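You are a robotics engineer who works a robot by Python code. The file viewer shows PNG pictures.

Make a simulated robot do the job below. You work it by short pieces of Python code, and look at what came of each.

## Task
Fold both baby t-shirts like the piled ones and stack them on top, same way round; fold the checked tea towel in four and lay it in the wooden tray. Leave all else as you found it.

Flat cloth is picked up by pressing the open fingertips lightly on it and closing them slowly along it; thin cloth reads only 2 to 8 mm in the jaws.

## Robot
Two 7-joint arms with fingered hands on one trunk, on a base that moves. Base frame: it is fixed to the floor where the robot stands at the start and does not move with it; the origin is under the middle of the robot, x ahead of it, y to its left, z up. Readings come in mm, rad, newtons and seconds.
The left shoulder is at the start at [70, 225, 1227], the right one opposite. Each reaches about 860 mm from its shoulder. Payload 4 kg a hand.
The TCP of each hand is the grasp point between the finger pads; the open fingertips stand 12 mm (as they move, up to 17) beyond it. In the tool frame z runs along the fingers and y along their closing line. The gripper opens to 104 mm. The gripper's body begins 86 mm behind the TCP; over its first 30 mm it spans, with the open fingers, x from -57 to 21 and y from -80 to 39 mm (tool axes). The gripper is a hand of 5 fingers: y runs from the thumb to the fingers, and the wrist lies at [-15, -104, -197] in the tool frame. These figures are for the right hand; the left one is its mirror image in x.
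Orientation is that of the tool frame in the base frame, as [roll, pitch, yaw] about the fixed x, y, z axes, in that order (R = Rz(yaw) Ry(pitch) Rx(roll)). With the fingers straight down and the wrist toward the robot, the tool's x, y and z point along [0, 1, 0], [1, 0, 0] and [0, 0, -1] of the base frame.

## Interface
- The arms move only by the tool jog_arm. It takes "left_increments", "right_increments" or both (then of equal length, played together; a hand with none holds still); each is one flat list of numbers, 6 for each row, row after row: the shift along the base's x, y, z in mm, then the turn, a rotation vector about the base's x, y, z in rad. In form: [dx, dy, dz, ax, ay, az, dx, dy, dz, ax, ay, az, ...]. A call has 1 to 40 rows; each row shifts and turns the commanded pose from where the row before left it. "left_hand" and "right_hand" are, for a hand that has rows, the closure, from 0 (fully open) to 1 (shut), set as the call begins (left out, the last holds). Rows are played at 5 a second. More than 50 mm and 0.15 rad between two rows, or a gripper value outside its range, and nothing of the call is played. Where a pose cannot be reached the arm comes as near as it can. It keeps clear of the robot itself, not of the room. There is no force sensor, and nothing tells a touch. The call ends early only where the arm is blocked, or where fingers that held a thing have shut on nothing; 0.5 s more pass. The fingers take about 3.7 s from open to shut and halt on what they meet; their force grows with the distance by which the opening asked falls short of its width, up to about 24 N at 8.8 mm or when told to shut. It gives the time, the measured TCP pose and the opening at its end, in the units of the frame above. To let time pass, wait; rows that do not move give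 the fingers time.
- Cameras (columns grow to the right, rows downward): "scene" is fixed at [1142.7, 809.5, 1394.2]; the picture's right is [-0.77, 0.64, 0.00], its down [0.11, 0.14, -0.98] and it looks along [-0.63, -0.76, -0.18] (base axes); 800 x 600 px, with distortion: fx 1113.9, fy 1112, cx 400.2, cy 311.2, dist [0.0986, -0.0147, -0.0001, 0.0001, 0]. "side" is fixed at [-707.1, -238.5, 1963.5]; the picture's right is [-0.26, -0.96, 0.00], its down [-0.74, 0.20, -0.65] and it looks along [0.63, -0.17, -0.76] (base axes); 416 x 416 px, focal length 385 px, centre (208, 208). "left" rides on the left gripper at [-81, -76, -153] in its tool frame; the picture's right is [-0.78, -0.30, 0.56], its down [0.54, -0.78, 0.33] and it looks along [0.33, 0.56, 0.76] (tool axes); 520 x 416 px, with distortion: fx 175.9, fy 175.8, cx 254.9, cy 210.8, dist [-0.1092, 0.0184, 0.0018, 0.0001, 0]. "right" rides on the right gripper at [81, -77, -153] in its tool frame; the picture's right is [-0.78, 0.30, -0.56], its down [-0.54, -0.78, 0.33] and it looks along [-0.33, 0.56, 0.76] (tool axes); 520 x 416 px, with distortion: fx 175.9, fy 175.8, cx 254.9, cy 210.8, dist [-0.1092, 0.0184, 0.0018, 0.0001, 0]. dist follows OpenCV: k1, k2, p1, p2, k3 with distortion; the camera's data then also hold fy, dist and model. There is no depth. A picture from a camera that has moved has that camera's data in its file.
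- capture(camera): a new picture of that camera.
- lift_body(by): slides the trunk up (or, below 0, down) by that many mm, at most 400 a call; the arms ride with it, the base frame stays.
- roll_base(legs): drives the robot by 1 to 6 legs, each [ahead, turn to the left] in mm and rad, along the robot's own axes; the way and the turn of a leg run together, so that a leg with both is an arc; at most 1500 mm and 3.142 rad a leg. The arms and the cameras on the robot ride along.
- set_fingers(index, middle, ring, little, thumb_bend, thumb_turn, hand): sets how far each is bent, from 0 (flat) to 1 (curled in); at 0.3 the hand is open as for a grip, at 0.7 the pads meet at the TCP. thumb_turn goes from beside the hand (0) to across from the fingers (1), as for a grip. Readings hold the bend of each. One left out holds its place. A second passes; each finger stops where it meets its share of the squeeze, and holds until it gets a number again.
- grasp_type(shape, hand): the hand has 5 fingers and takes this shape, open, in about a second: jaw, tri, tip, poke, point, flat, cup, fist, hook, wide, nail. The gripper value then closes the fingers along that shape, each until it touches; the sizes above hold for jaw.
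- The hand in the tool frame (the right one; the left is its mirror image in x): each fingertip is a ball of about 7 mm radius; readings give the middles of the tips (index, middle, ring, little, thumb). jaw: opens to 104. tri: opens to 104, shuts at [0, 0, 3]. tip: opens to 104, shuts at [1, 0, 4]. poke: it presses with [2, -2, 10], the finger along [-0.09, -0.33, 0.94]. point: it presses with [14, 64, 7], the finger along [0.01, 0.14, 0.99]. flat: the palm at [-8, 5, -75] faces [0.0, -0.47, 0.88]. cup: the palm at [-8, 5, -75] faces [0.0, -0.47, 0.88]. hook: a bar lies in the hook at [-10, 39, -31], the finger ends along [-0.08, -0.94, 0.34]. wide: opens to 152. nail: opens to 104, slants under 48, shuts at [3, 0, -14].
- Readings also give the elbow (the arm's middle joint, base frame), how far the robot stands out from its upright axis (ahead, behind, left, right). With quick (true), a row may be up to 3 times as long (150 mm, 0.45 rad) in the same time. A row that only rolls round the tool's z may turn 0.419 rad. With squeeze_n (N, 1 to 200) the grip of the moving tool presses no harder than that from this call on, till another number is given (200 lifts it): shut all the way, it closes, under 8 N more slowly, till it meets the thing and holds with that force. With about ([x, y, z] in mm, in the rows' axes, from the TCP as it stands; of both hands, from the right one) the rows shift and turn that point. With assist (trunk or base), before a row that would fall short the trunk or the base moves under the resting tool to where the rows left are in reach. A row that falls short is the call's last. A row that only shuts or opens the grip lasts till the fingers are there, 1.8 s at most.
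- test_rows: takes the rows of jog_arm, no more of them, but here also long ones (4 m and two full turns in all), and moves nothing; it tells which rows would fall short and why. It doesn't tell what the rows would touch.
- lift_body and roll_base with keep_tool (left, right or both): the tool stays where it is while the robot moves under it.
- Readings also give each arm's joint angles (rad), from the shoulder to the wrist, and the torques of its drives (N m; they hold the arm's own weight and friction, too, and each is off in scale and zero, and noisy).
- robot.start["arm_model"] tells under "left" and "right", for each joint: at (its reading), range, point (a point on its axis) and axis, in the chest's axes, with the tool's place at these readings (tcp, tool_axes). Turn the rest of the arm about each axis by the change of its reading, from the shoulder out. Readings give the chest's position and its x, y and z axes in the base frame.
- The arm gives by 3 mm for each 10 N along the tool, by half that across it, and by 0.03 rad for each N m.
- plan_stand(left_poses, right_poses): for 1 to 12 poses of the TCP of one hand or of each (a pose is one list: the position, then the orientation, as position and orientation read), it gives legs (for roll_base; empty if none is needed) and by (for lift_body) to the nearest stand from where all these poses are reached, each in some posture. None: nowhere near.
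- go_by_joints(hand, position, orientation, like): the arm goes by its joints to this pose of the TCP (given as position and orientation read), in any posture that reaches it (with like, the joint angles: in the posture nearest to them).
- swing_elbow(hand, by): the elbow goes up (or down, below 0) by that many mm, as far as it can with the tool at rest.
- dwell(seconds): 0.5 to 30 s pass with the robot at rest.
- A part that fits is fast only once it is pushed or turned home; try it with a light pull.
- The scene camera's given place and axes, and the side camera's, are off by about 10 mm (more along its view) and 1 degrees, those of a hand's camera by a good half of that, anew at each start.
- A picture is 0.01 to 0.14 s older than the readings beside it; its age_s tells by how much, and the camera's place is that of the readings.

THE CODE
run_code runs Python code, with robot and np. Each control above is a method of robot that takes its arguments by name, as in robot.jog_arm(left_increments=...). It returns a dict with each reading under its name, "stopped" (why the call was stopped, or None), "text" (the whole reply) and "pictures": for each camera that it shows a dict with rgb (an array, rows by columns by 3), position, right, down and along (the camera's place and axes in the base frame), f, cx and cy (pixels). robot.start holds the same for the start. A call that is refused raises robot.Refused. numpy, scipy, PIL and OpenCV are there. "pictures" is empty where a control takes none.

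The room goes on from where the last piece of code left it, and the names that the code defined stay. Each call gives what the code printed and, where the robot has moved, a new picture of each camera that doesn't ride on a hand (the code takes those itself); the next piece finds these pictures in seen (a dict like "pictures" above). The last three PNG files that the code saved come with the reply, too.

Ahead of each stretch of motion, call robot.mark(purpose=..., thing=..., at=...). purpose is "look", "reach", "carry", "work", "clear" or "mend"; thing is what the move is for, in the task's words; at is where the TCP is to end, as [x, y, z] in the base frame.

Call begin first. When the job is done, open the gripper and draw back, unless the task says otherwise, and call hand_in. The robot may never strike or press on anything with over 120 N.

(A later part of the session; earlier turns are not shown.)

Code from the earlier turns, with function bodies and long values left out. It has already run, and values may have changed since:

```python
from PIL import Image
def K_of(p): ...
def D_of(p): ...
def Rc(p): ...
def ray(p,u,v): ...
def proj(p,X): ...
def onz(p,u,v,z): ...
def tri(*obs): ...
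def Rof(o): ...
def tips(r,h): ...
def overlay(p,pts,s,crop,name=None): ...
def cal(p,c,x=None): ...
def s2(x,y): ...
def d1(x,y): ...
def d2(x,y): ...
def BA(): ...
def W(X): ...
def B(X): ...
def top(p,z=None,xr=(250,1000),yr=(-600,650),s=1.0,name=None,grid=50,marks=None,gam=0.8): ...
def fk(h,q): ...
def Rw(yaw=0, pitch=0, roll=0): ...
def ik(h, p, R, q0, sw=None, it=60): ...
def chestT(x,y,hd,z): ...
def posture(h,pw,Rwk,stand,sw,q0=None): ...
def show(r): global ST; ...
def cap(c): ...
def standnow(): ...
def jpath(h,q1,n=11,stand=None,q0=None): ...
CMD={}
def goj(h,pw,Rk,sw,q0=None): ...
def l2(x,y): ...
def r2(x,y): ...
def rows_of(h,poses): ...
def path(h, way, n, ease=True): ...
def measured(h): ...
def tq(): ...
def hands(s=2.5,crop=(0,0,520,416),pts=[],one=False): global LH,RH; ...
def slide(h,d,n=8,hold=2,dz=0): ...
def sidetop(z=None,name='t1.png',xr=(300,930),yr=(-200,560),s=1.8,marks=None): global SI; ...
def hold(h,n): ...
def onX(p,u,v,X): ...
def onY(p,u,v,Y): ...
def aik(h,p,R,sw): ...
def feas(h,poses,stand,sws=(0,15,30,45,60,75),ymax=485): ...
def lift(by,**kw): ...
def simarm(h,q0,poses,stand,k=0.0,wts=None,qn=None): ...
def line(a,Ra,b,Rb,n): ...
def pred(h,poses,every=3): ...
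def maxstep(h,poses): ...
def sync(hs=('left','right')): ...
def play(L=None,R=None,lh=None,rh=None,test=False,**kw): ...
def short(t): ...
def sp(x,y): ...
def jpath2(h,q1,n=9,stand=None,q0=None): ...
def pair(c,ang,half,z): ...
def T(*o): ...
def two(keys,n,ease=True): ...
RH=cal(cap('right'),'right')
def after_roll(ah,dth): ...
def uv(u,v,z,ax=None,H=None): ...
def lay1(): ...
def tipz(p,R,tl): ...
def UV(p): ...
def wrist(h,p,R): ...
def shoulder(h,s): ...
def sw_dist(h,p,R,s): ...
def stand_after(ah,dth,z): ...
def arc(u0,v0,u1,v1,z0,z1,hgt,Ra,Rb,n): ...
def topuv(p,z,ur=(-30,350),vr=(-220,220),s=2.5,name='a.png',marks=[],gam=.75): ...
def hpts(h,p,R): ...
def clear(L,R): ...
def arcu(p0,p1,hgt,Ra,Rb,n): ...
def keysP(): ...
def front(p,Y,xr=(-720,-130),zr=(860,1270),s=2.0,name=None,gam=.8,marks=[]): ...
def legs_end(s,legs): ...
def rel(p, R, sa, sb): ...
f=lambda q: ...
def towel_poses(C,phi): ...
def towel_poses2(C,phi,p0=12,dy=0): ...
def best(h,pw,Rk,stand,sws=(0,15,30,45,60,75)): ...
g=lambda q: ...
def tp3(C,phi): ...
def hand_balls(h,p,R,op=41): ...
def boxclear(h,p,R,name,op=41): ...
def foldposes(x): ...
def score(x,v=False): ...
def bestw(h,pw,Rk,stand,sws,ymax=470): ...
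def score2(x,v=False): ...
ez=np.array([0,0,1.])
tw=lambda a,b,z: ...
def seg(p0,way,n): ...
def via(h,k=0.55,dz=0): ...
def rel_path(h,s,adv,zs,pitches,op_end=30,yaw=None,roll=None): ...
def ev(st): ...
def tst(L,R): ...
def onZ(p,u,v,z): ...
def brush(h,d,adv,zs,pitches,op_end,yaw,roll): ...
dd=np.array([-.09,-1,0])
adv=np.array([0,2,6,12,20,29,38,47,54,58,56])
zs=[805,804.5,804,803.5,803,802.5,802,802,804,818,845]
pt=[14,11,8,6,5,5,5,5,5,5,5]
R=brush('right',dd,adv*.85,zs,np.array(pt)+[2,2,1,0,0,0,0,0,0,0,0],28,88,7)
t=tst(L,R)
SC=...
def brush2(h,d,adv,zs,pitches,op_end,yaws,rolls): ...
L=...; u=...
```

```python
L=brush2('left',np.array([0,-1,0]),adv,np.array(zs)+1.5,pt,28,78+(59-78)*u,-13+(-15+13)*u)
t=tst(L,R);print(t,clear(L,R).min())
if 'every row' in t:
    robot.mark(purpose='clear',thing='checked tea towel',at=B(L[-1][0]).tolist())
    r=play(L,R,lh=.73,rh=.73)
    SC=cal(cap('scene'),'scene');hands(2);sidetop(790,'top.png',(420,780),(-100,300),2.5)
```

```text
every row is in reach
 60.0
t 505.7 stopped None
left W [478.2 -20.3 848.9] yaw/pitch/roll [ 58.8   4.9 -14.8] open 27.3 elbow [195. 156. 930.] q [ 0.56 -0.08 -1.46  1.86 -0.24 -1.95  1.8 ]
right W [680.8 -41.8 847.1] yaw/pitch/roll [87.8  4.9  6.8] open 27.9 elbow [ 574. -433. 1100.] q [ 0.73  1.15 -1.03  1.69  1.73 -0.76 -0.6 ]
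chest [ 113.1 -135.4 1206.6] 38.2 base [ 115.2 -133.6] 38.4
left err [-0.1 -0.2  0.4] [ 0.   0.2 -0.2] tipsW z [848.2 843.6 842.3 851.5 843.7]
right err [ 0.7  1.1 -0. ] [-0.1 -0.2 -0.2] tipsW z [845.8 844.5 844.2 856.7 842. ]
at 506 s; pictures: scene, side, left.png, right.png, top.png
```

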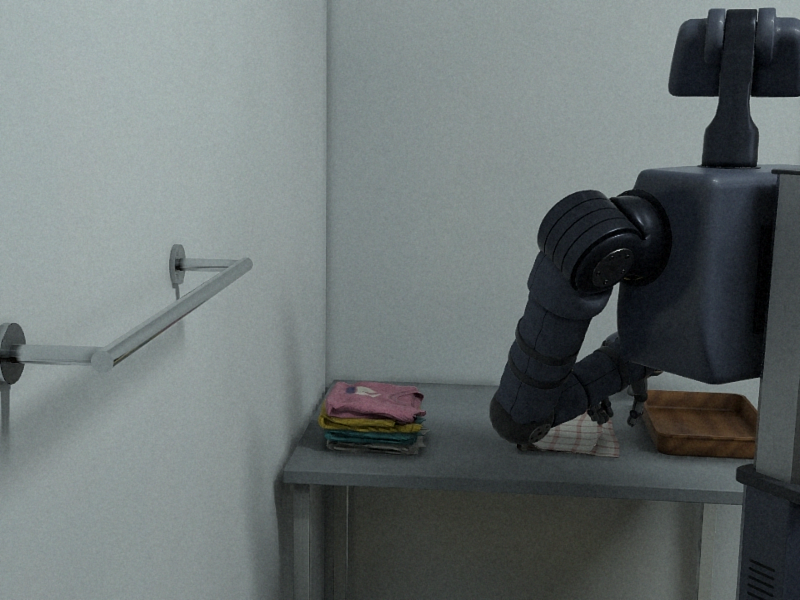

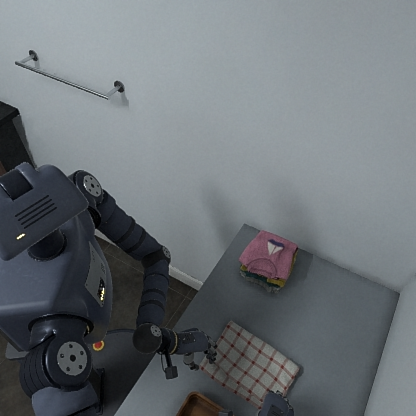

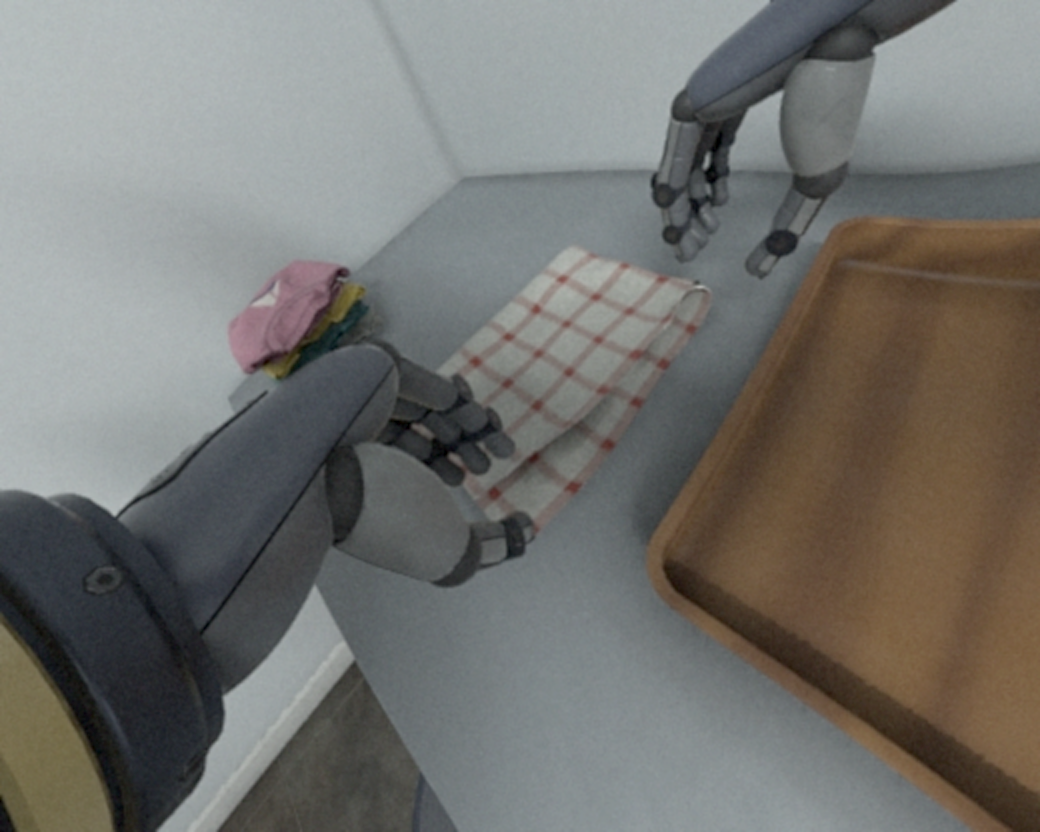

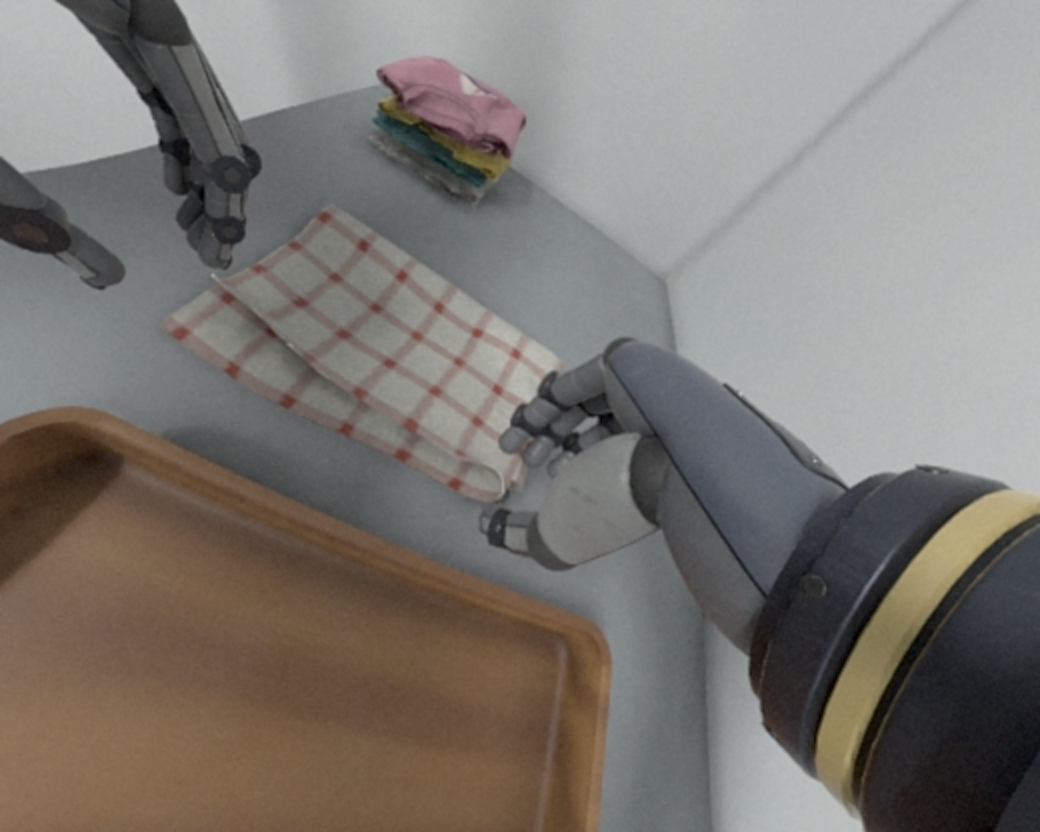

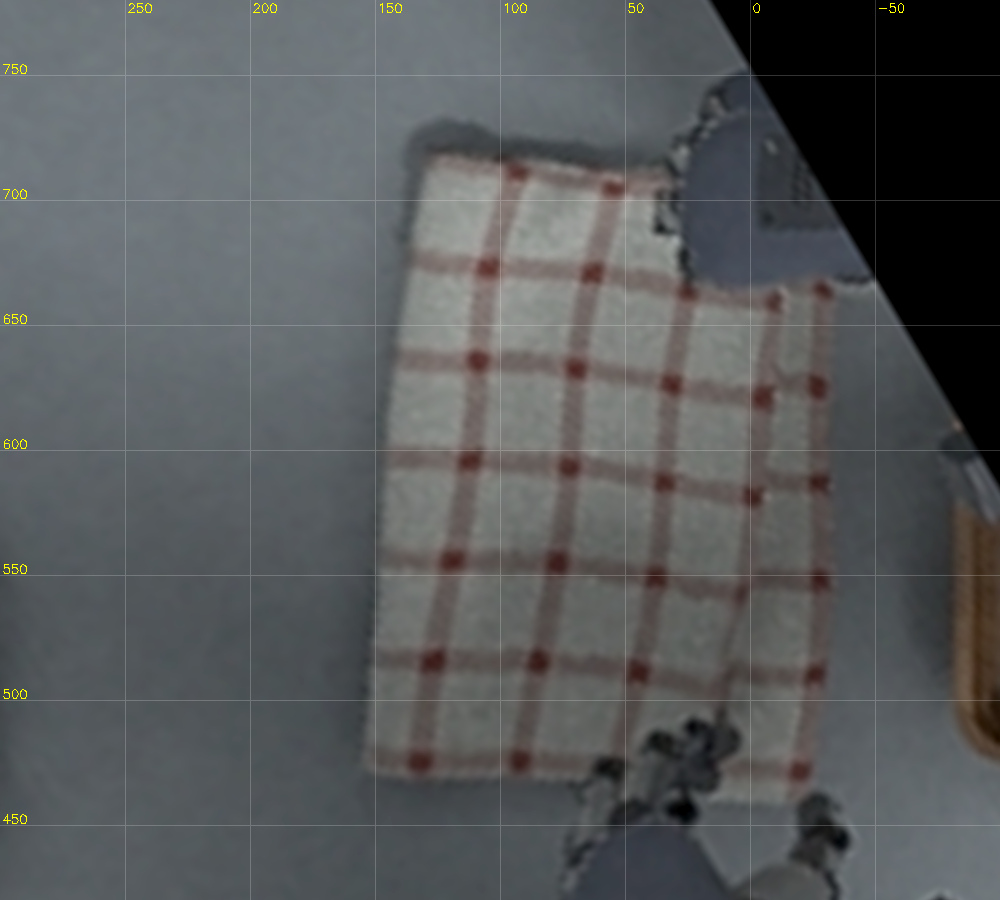

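```python
a=top(LH,822,(450,820),(-310,-50),2.6);b=top(RH,822,(450,820),(-310,-50),2.6)
Image.fromarray(np.hstack([a,b])).save('t1.png')
a=top(LH,788,(450,820),(-310,-50),2.6);b=top(RH,788,(450,820),(-310,-50),2.6)
Image.fromarray(np.hstack([a,b])).save('t2.png')
a=top(LH,793,(440,760),(-60,180),3);b=top(RH,793,(440,760),(-60,180),3)
Image.fromarray(np.hstack([a,b])).save('t3.png')
```

```text
at 506 s; pictures: t1.png, t2.png, t3.png
```

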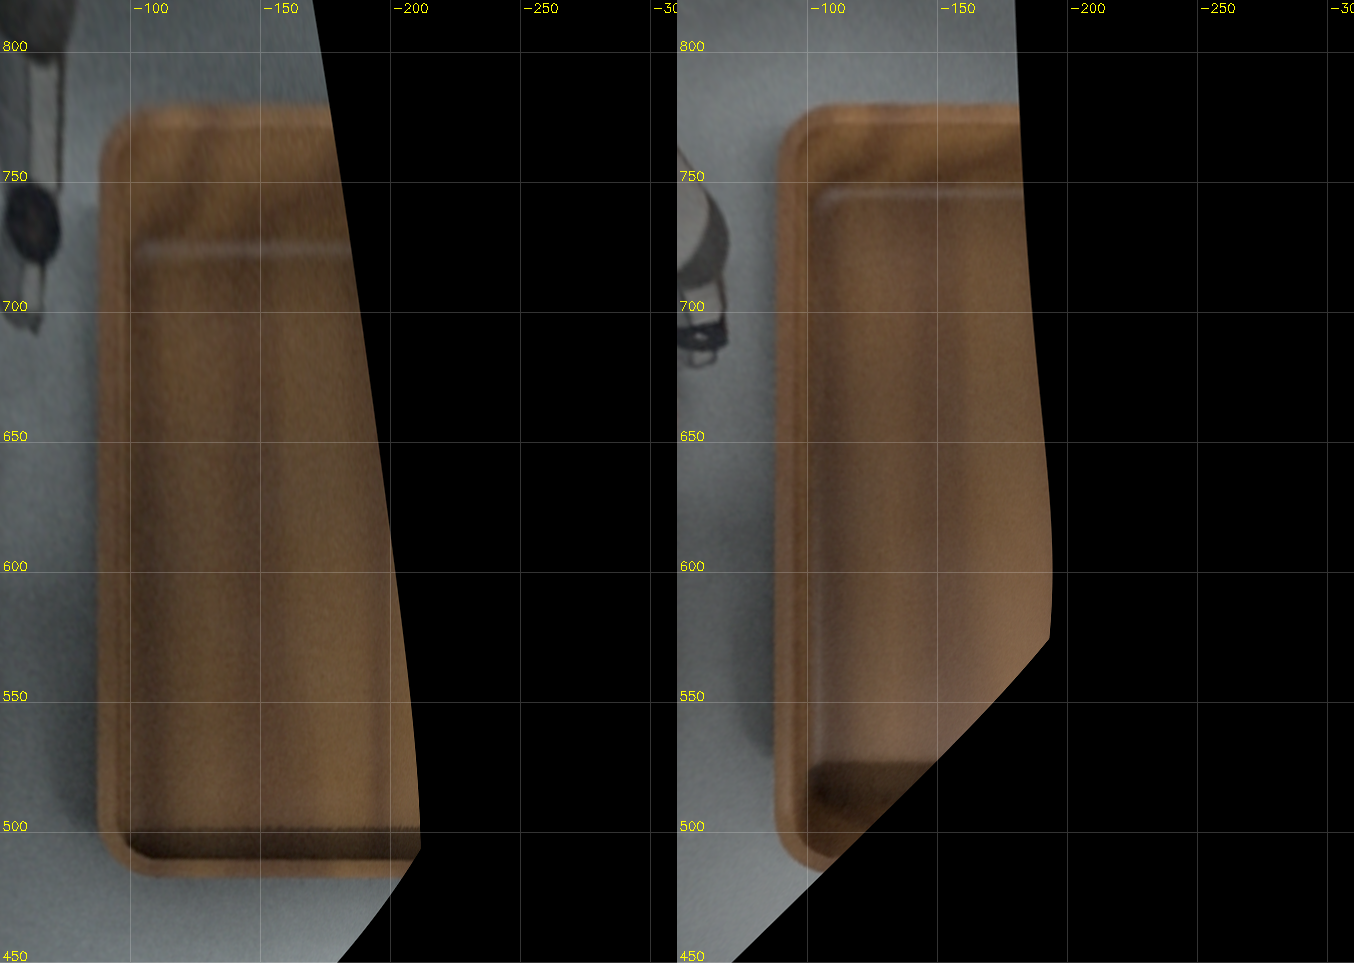

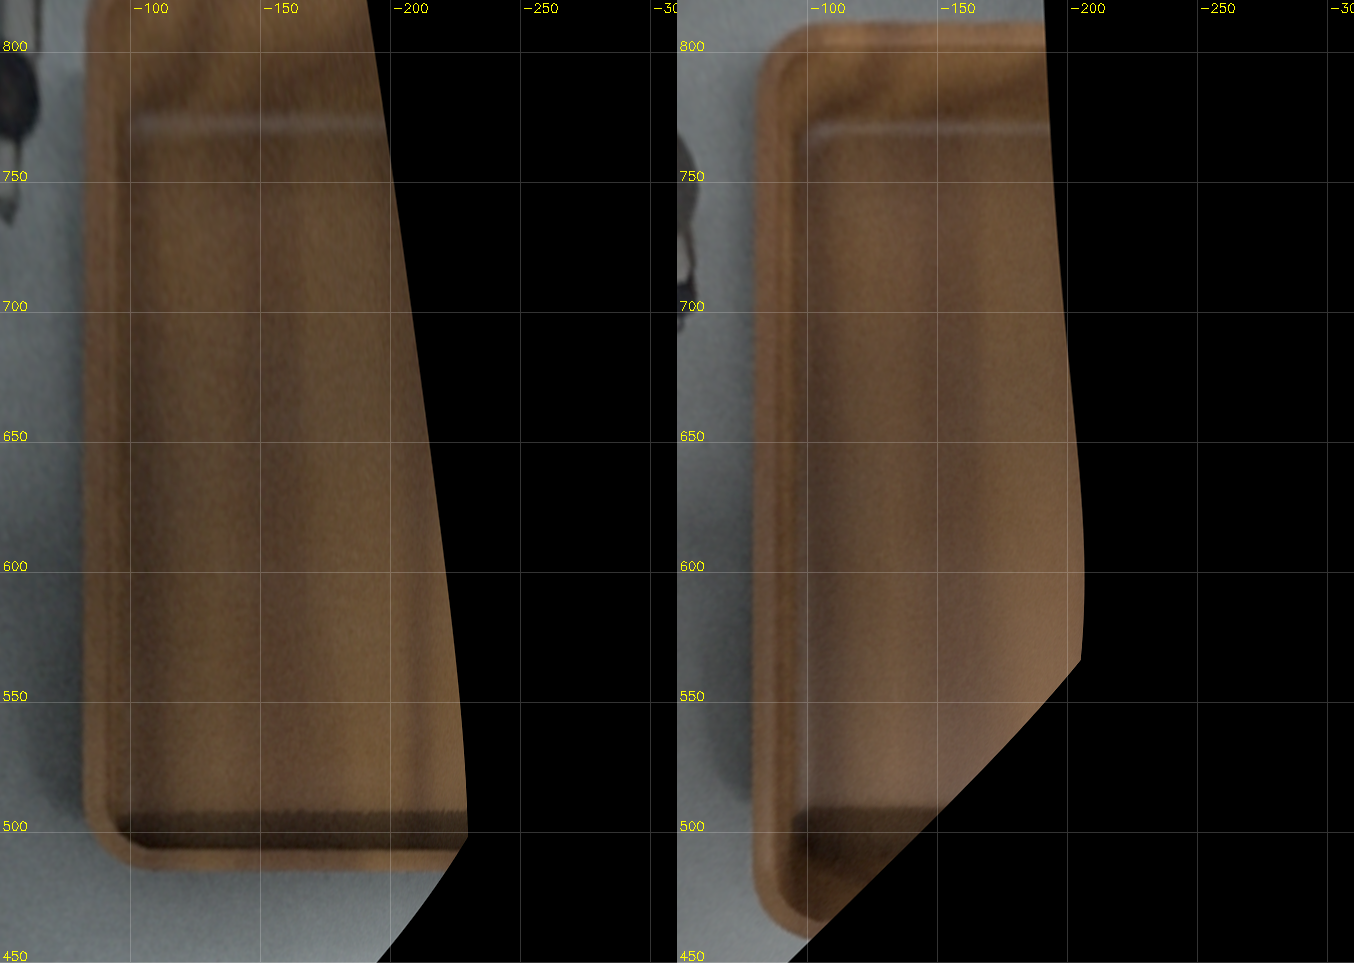

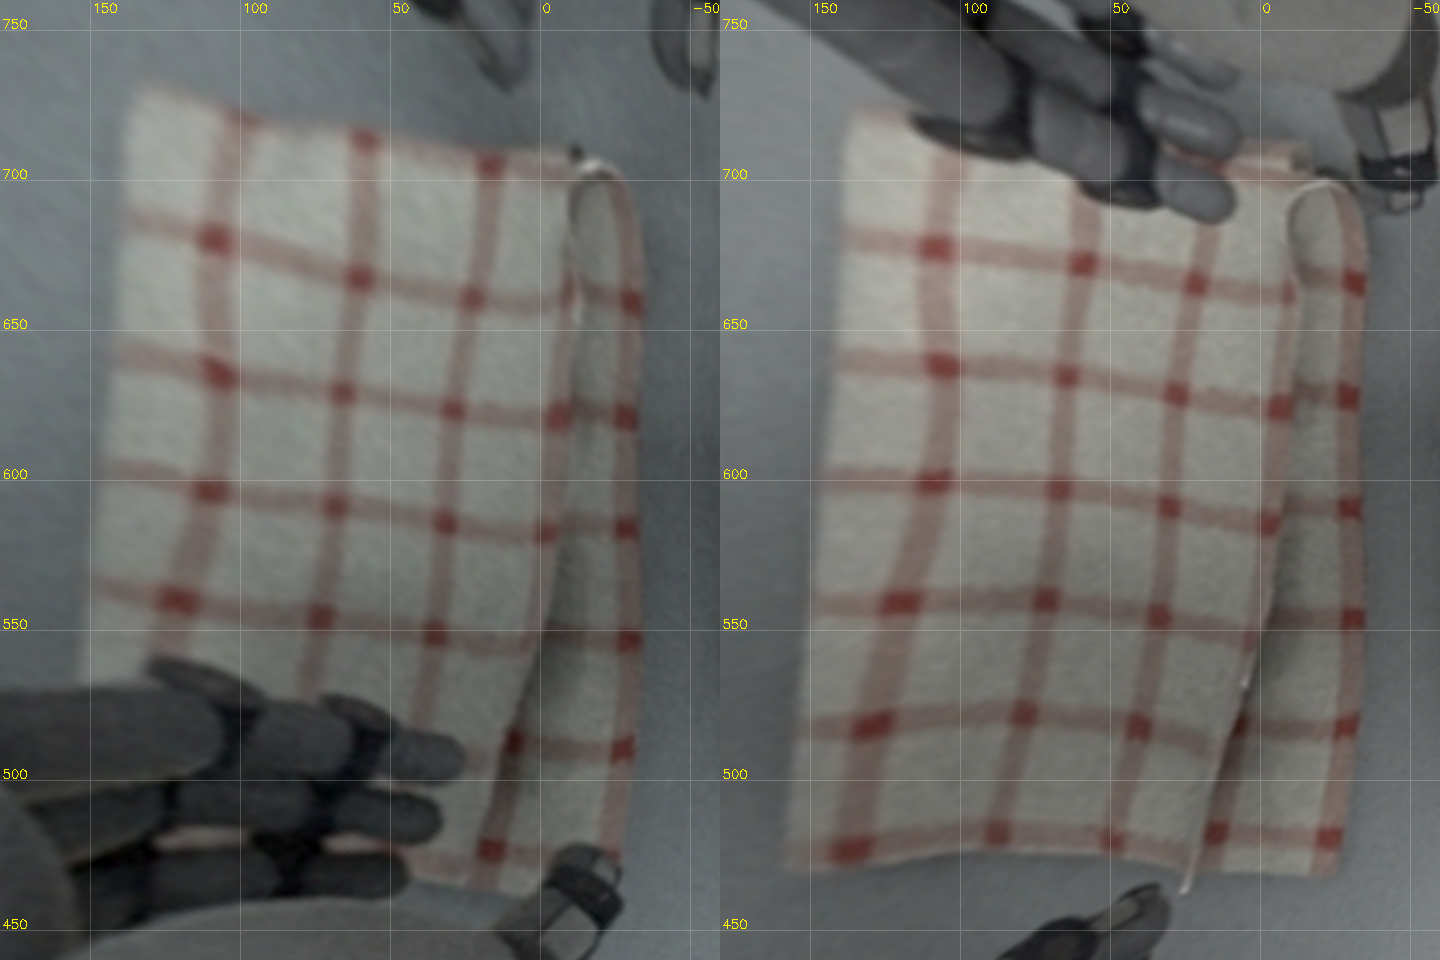

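```python
PH=-6
d1=np.array([np.cos(np.radians(PH)),np.sin(np.radians(PH)),0]);d2=np.array([-d1[1],d1[0],0])
QL=np.array([712,107,795.]);QR=np.array([702,10,795.])
for toe,ro,pl,pr in [(12,20,-3,-3),(12,15,-3,-3),(16,15,-3,-3),(20,13,-3,-3),(16,17,-3,-3),(20,10,-3,-3)]:
    print(toe,ro,clear([(QL,Rw(PH-toe,pl,-ro))],[(QR,Rw(PH+toe,pr,ro))]))
s0=standnow()
for hd in (-5,3,10,18):
    st=s0[:2]+(hd,s0[3])
    o={}
    for h,s,Q in(('left',1,QL),('right',-1,QR)):
        ps=[(Q,Rw(PH-s*16,-3,-s*16)),(Q-d1*150+ez*245,Rw(PH-s*16,10,-s*16)),(np.array([520,-189+s*48,1045.]),Rw(-s*16,10,-s*16)),(np.array([735,-189+s*48,830.]),Rw(-s*16,5,-s*16))]
        o[h]=[(bestw(h,*x,st,(0,15,30,45,60,75)),sw_dist(h,*x,st)) for x in ps]
    print(hd,o)
```

```text
12 20 [24.]
12 15 [-7.]
16 15 [5.]
20 13 [5.]
16 17 [17.]
20 10 [-13.]
-5 {'left': [(1.11, 515), (0.23, 303), (0.01, 240), (0.92, 497)], 'right': [(0.26, 586), (0.37, 403), (0.04, 248), (0.91, 517)]}
3 {'left': [(1.15, 540), (0.31, 326), (0.12, 272), (0.72, 527)], 'right': [(0.46, 557), (0.37, 376), (-0.1, 216), (0.97, 488)]}
10 {'left': [(0.95, 564), (0.4, 350), (0.22, 300), (0.54, 553)], 'right': [(0.64, 531), (0.3, 350), (-0.1, 189), (0.86, 464)]}
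18 {'left': [(0.71, 594), (0.51, 379), (0.32, 330), (0.33, 584)], 'right': [(0.83, 502), (0.22, 320), (-0.1, 161), (0.75, 439)]}
at 506 s; pictures: none, as the robot has not moved
```

```python
L=path('left',[((560,50,885),Rw(35,6,-16)),((660,112,885),Rw(0,4,-17))],11);R=path('right',[((690,-30,872),Rw(58,5,12)),((695,-10,880),Rw(25,4,17))],11)
print(clear(L,R),maxstep('left',L),maxstep('right',R));pred('left',L,4);pred('right',R,4);t=tst(L,R);print(t)
if 'every row' in t and clear(L,R).min()>5:
    robot.mark(purpose='reach',thing='checked tea towel',at=B(QL).tolist())
    r=play(L,R,lh=.56,rh=.56)
    if not r['stopped']:
        r=robot.roll_base(legs=[[0,float(np.radians(-35))]],keep_tool='both');show(r);sync();print(r['text'].split('\n')[-1])
    SC=cal(cap('scene'),'scene');hands(2)
    a=top(LH,793,(560,780),(-60,180),3.5);b=top(RH,793,(560,780),(-60,180),3.5);Image.fromarray(np.hstack([a,b])).save('t3.png')
```

```text
[87. 79. 71. 64. 57. 51. 48. 46. 46. 46. 46.] (np.float64(27.5), np.float64(0.117)) (np.float64(6.4), np.float64(0.125))
    left 3 [546.  39. 883.] E [204. 231. 968.] [ 0.75  0.08 -1.3   1.87  0.05 -1.59  1.5 ]
    left 7 [624.  93. 885.] E [ 221.  280. 1022.] [ 0.95  0.16 -1.23  1.54  0.58 -1.04  0.94]
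    left 10 [660. 112. 885.] E [ 247.  278. 1051.] [ 1.06  0.11 -1.24  1.24  0.99 -0.87  0.46]
    right 3 [688. -34. 867.] E [ 571. -446. 1115.] [ 0.75  1.21 -1.06  1.82  1.41 -0.63  0.03]
    right 7 [693. -19. 878.] E [ 568. -444. 1103.] [ 0.68  1.18 -1.    1.97  0.77 -0.76  0.98]
    right 10 [695. -10. 880.] E [ 568. -430. 1083.] [ 0.63  1.11 -0.94  2.02  0.56 -0.95  1.32]
every row is in reach

t 508.5 stopped None
left W [659.8 111.1 884.7] yaw/pitch/roll [ -0.3   3.8 -16.8] open 43.9 elbow [ 249.  282. 1060.] q [ 1.09  0.12 -1.29  1.24  1.02 -0.85  0.48]
right W [695.8  -8.7 880.2] yaw/pitch/roll [25.   4.  17.1] open 44.3 elbow [ 568. -429. 1082.] q [ 0.63  1.1  -0.94  2.01  0.56 -0.95  1.31]
chest [ 113.  -135.4 1206.4] 38.2 base [ 115.2 -133.6] 38.4
left err [-0.2 -0.9 -0.3] [ 0.2  0.2 -0.3] tipsW z [884.4 879.4 878.1 886.2 880.2]
right err [0.8 1.3 0.2] [0.1 0.1 0. ] tipsW z [879.9 875.4 873.  881.1 875.1]
t 514.4 stopped None
left W [659.3 114.6 885. ] yaw/pitch/roll [  0.4   4.2 -17.1] open 43.9 elbow [ 294.  374. 1084.] q [ 0.81  1.02 -1.07  1.88  0.81 -0.82  0.96]
right W [694.7  -6.  879.5] yaw/pitch/roll [25.   3.7 16.8] open 44.3 elbow [ 473. -392. 1029.] q [ 0.97  0.22 -1.18  1.44  0.67 -0.99  0.86]
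chest [ 113.1 -135.1 1206.3] 3.5 base [ 112.5 -134.6] 3.5
chest axes: [[-0.6692, -0.7431, -0.0001], [0.7431, -0.6692, -0.0001], [0.0, -0.0002, 1.0]]
at 514 s; pictures: scene, side, left.png, right.png, t3.png
```

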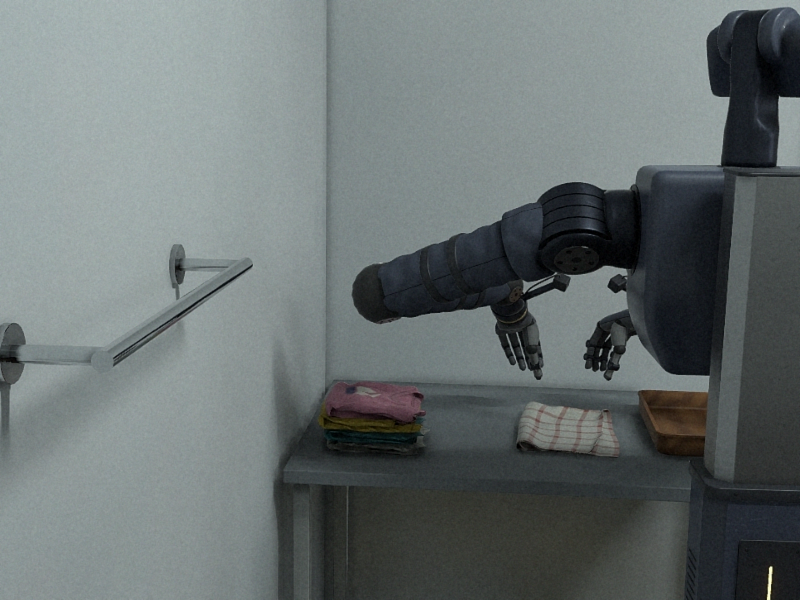

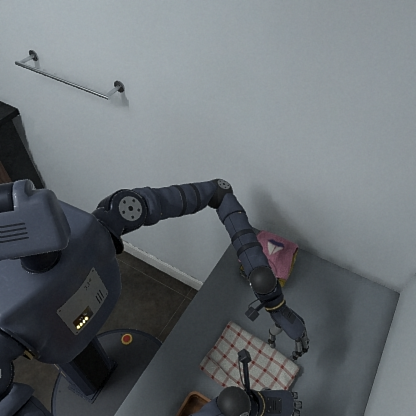

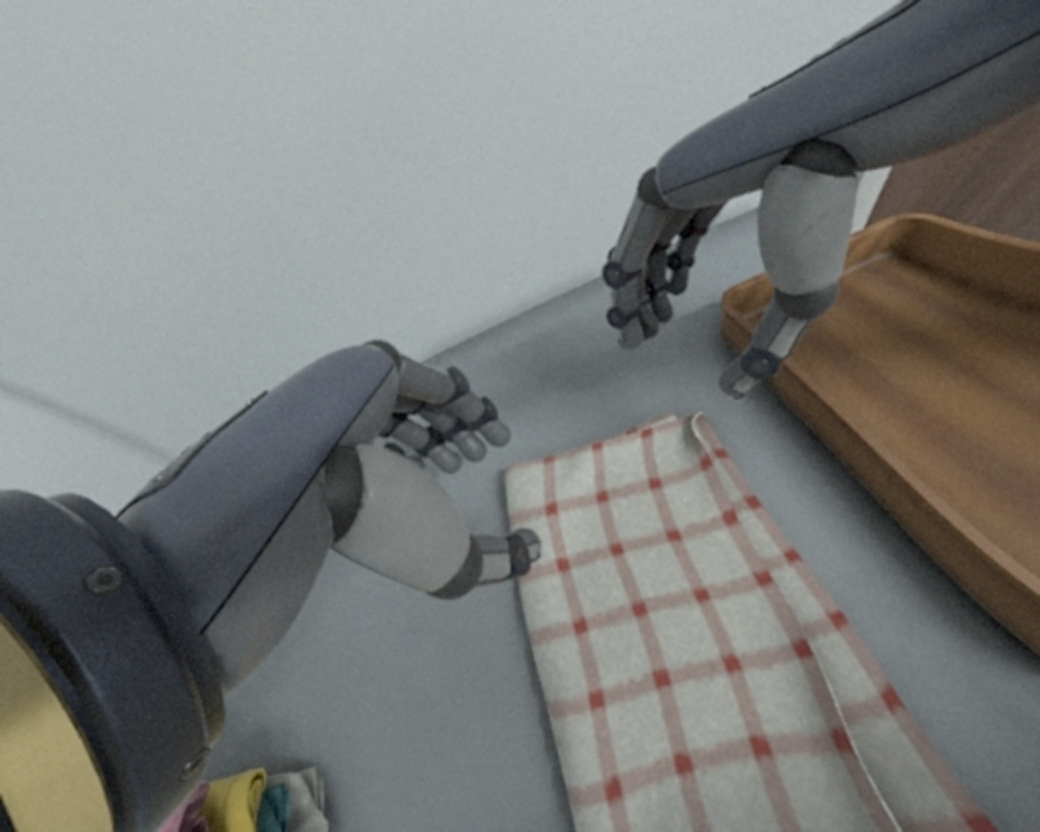

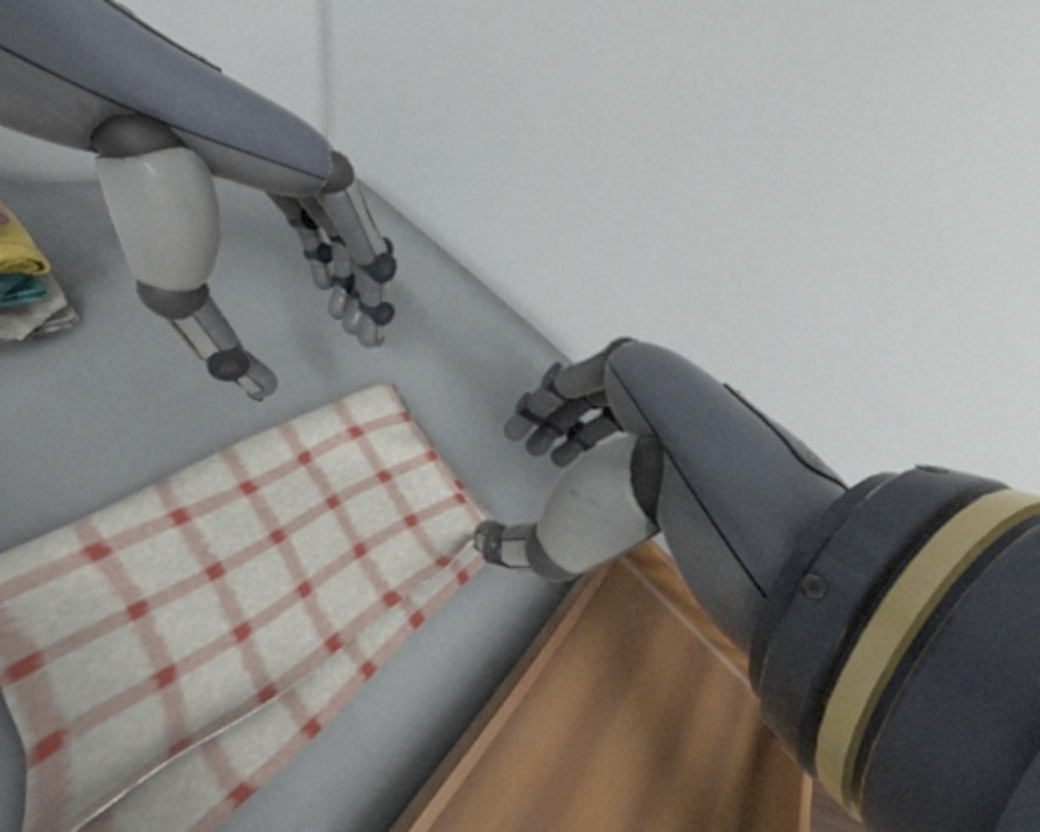

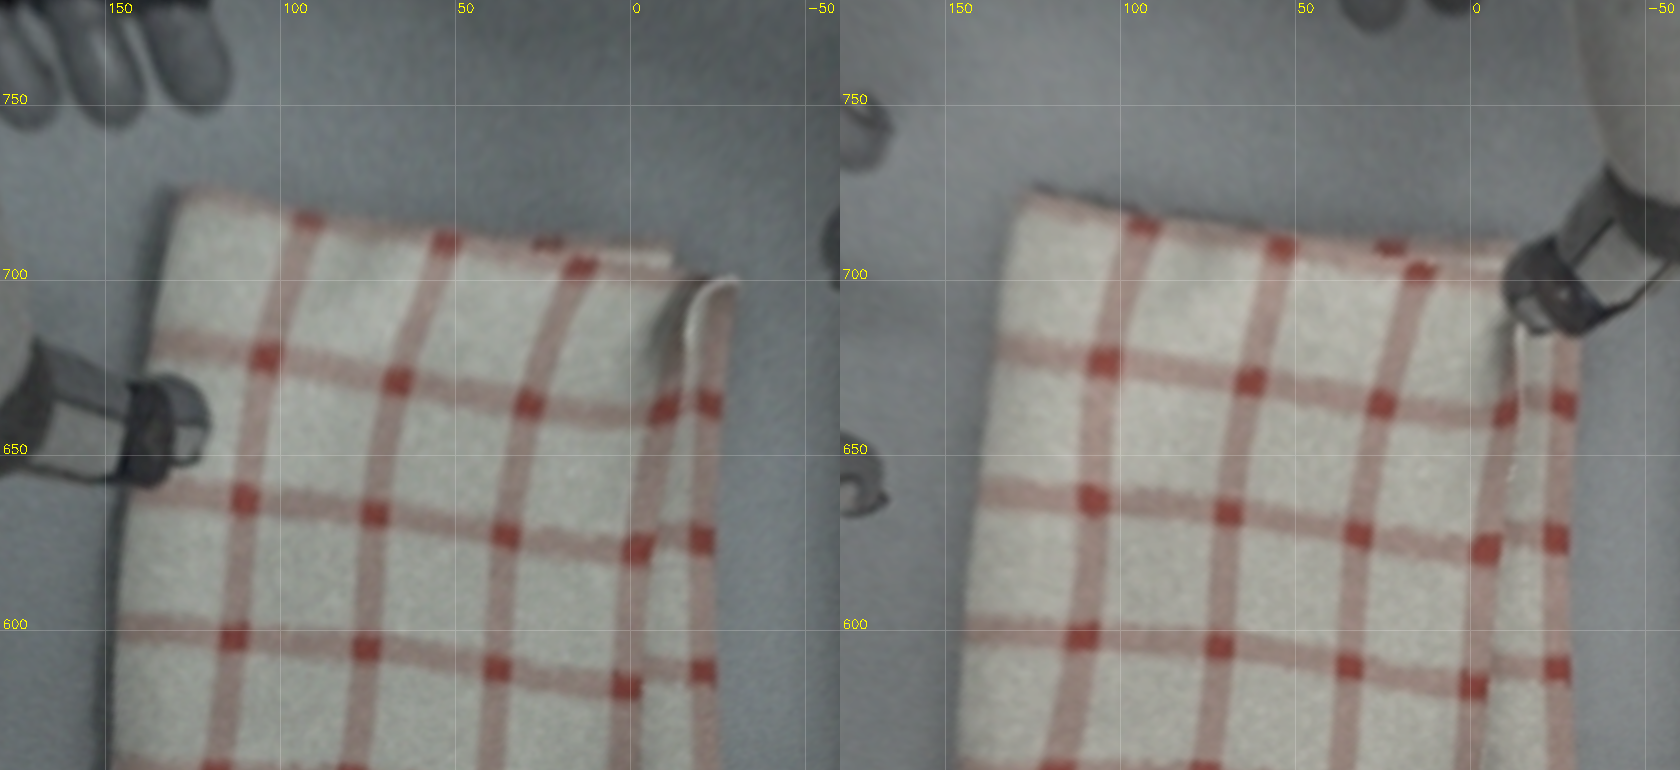

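```python
QL=np.array([713,103,795.]);QR=np.array([705,11,795.]);RL=Rw(-21,-3,-16);RR=Rw(9,-3,16)
L=path('left',[(QL+[-4,2,35],Rw(-19,-2,-16)),(QL,RL)],8);R=path('right',[(QR+[-1,-2,35],Rw(11,-2,16)),(QR,RR)],8)
print(clear(L,R),maxstep('left',L),maxstep('right',R),boxclear('right',QR,RR,'tray',44));t=tst(L,R);print(t)
if 'every row' in t and clear(L,R).min()>-3:
    robot.mark(purpose='reach',thing='checked tea towel',at=B(QL).tolist())
    r=play(L,R)
    print(W(tips(r,'left')).round(0),W(tips(r,'right')).round(0))
    SC=cal(cap('scene'),'scene');hands(4,(150,100,430,340));overlay(SC,[],8,(490,350,650,470),'scene.png');
```

```text
[38. 30. 21. 14.  8.  6.  4.  3.] (np.float64(16.9), np.float64(0.073)) (np.float64(14.0), np.float64(0.059)) 44.90549849807211
every row is in reach

t 516.4 stopped None
left W [713.7 103.  797.3] yaw/pitch/roll [-21.   -2.6 -15.8] open 43.9 elbow [ 366.  310. 1053.] q [ 0.91  0.72 -1.16  1.27  1.39 -0.77  0.03]
right W [705.3  11.1 797.3] yaw/pitch/roll [ 9.1 -2.5 16. ] open 44.3 elbow [ 456. -335. 1003.] q [ 0.88  0.04 -1.19  1.16  0.45 -1.01  1.1 ]
chest [ 111.9 -135.4 1206.5] 3.5 base [ 112.5 -134.6] 3.5
left err [0.7 0.  2.3] [ 0.1 -0.4 -0. ] tipsW z [793.6 788.8 788.4 795.9 796.2]
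right err [0.3 0.1 2.3] [ 0.1 -0.5  0.1] tipsW z [793.5 789.2 788.8 795.4 795.7]
[[738.  86. 794.]
 [744. 101. 789.]
 [750. 117. 788.]
 [761. 133. 796.]
 [685. 114. 796.]] [[734.  23. 793.]
 [736.   6. 789.]
 [739. -10. 789.]
 [745. -27. 795.]
 [675.   7. 796.]]
at 516 s; pictures: scene, side, left.png, right.png, scene.png
```

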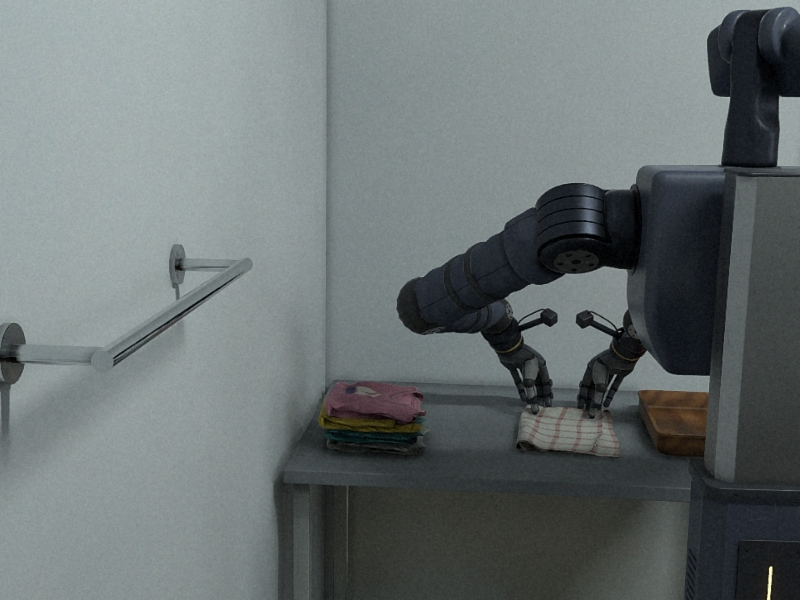

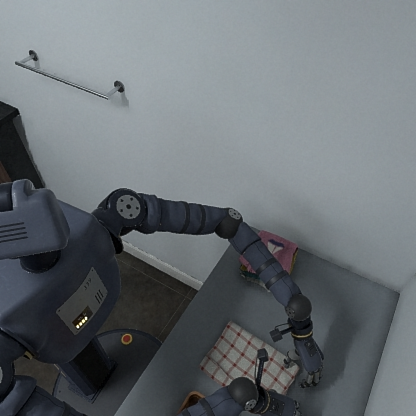

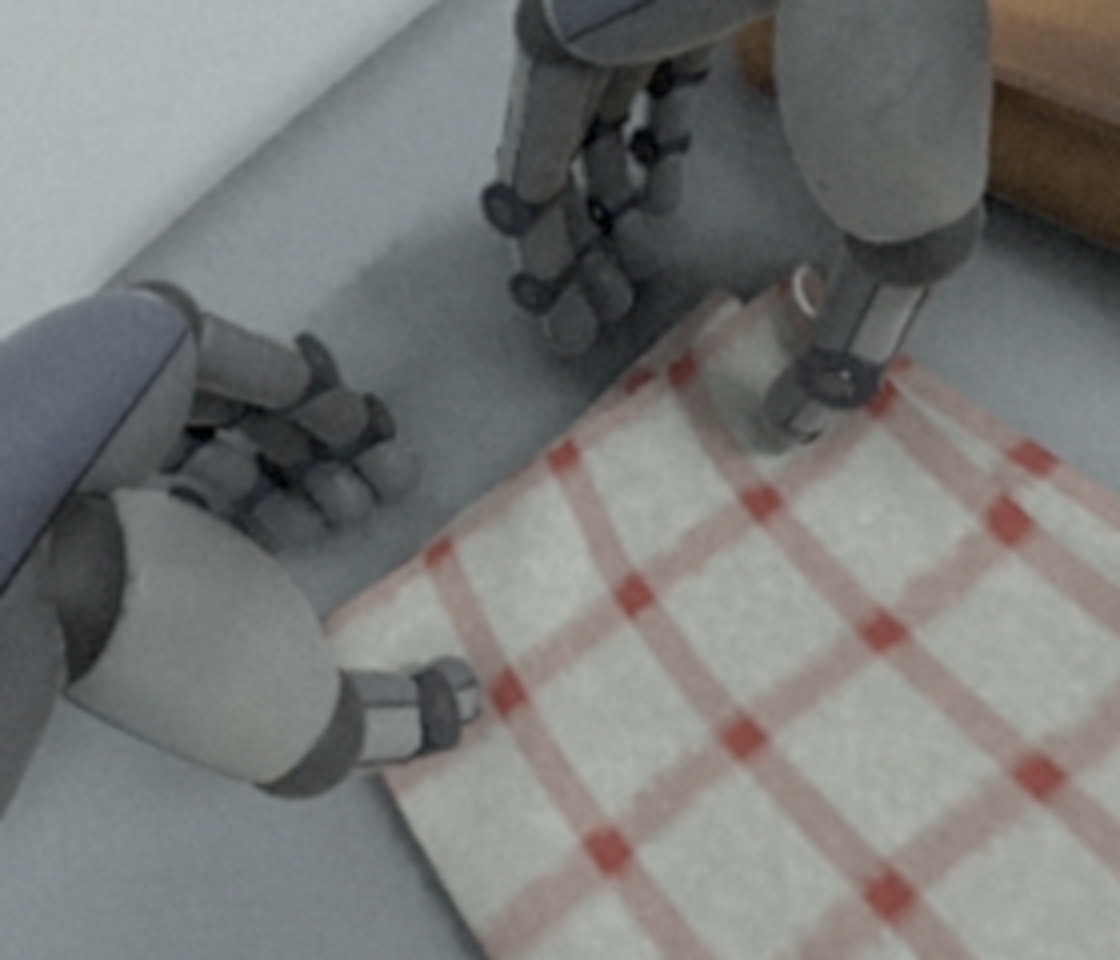

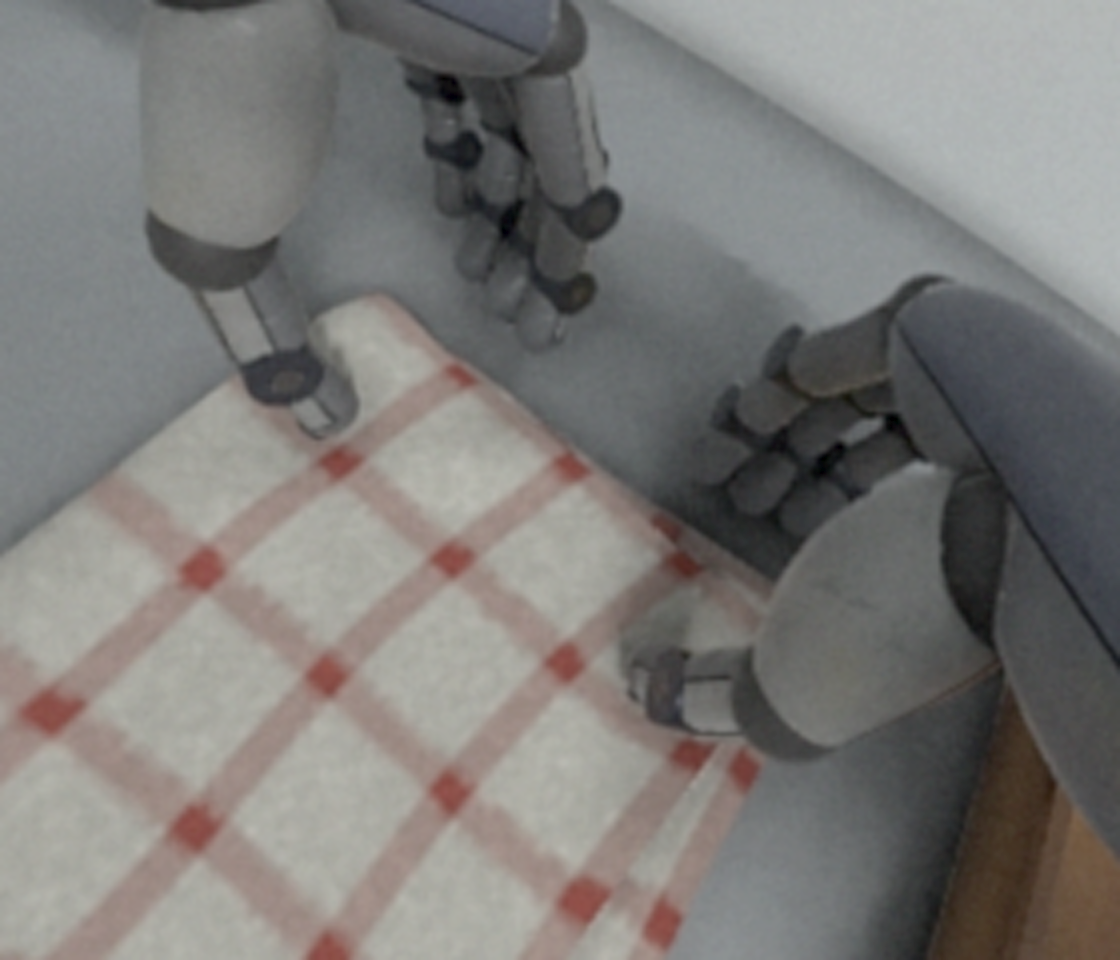

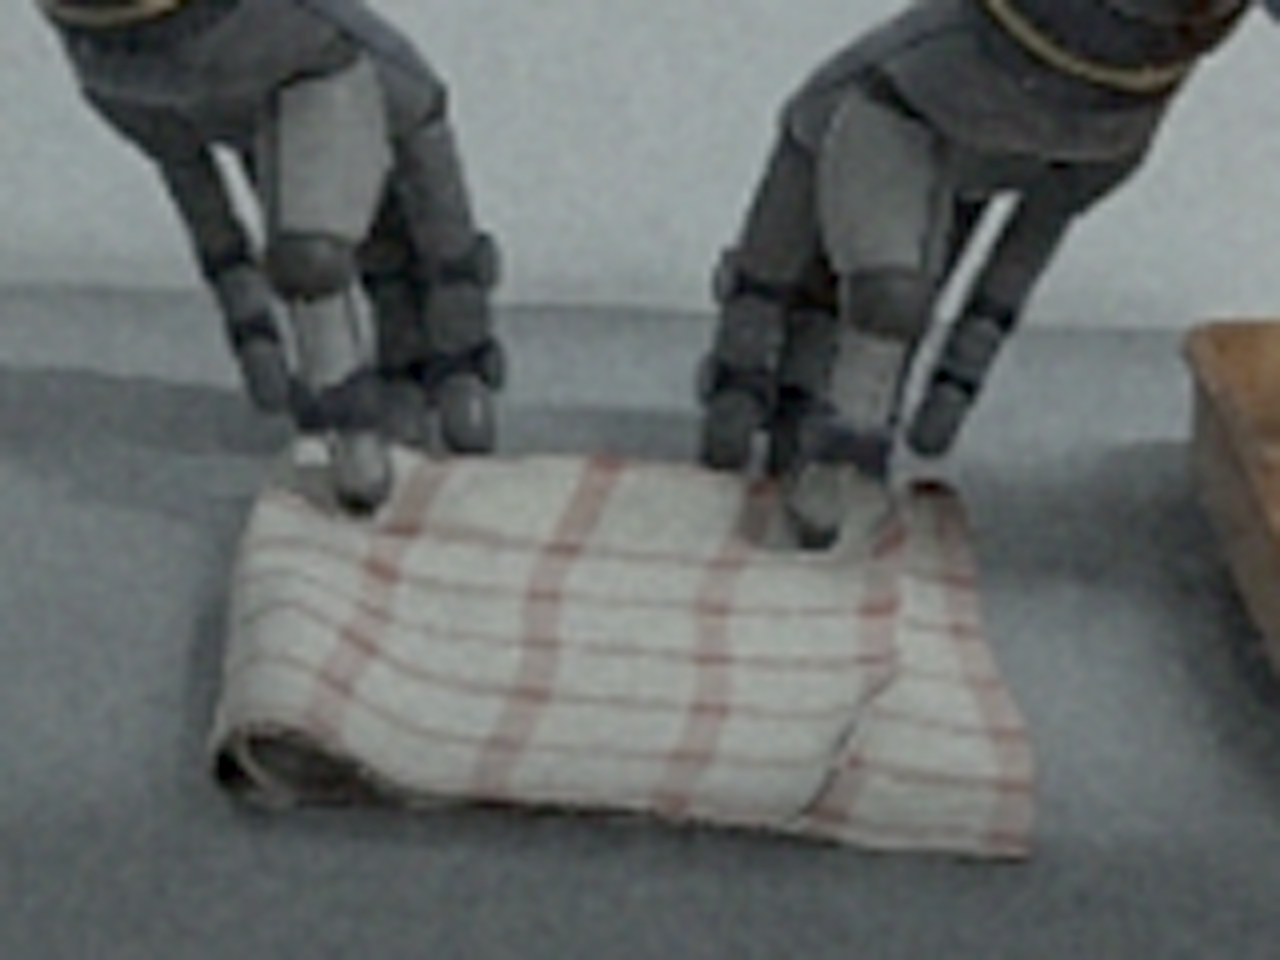

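```python
L=[(p+[0,0,.6],R_) for p,R_ in slide('left',-17,9,2)];R=[(p+[0,0,.6],R_) for p,R_ in slide('right',-17,9,2)]
L+=[(L[-1][0]-d1*k*.15+ez*k,Rw(-21,-3+k*.08,-16)) for k in (5,15,30,48)];R+=[(R[-1][0]-d1*k*.15+ez*k,Rw(9,-3+k*.08,16)) for k in (5,15,30,48)]
robot.mark(purpose='reach',thing='checked tea towel',at=B(L[-1][0]).tolist())
r=play(L,R,lh=1,rh=1)
print(r['left_fingertips'],r['right_fingertips'])
SC=cal(cap('scene'),'scene');hands(4,(150,100,430,340));overlay(SC,[],8,(490,350,650,470),'scene.png');
```

```text
t 519.8 stopped None
left W [689.3 108.9 843.7] yaw/pitch/roll [-20.8   0.7 -15.9] open 0.0 elbow [ 339.  346. 1075.] q [ 0.92  0.87 -1.15  1.51  1.36 -0.76  0.16]
right W [681.2   9.3 843.8] yaw/pitch/roll [ 8.9  0.9 15.9] open 0.0 elbow [ 458. -357. 1003.] q [ 0.89  0.11 -1.2   1.42  0.38 -1.16  1.2 ]
chest [ 112.7 -135.1 1205.6] 3.5 base [ 112.5 -134.6] 3.5
left err [-0.7 -0.9  0.1] [0.2 0.1 0.2] tipsW z [840.9 838.  836.7 844.  841.2]
right err [0.2 0.2 0.2] [-0.1 -0.1 -0.1] tipsW z [841.3 835.4 835.8 843.6 838.9]
[[-7.1, 6.0, 5.0], [10.9, 4.1, 2.9], [27.1, -0.4, -0.4], [43.4, 2.3, -12.6], [-1.2, -7.7, 2.8]] [[6.8, 7.3, 4.7], [-11.2, 7.6, 5.7], [-28.3, 0.3, 0.3], [-43.0, 1.6, -12.0], [1.2, -6.2, 5.3]]
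at 520 s; pictures: scene, side, left.png, right.png, scene.png
```

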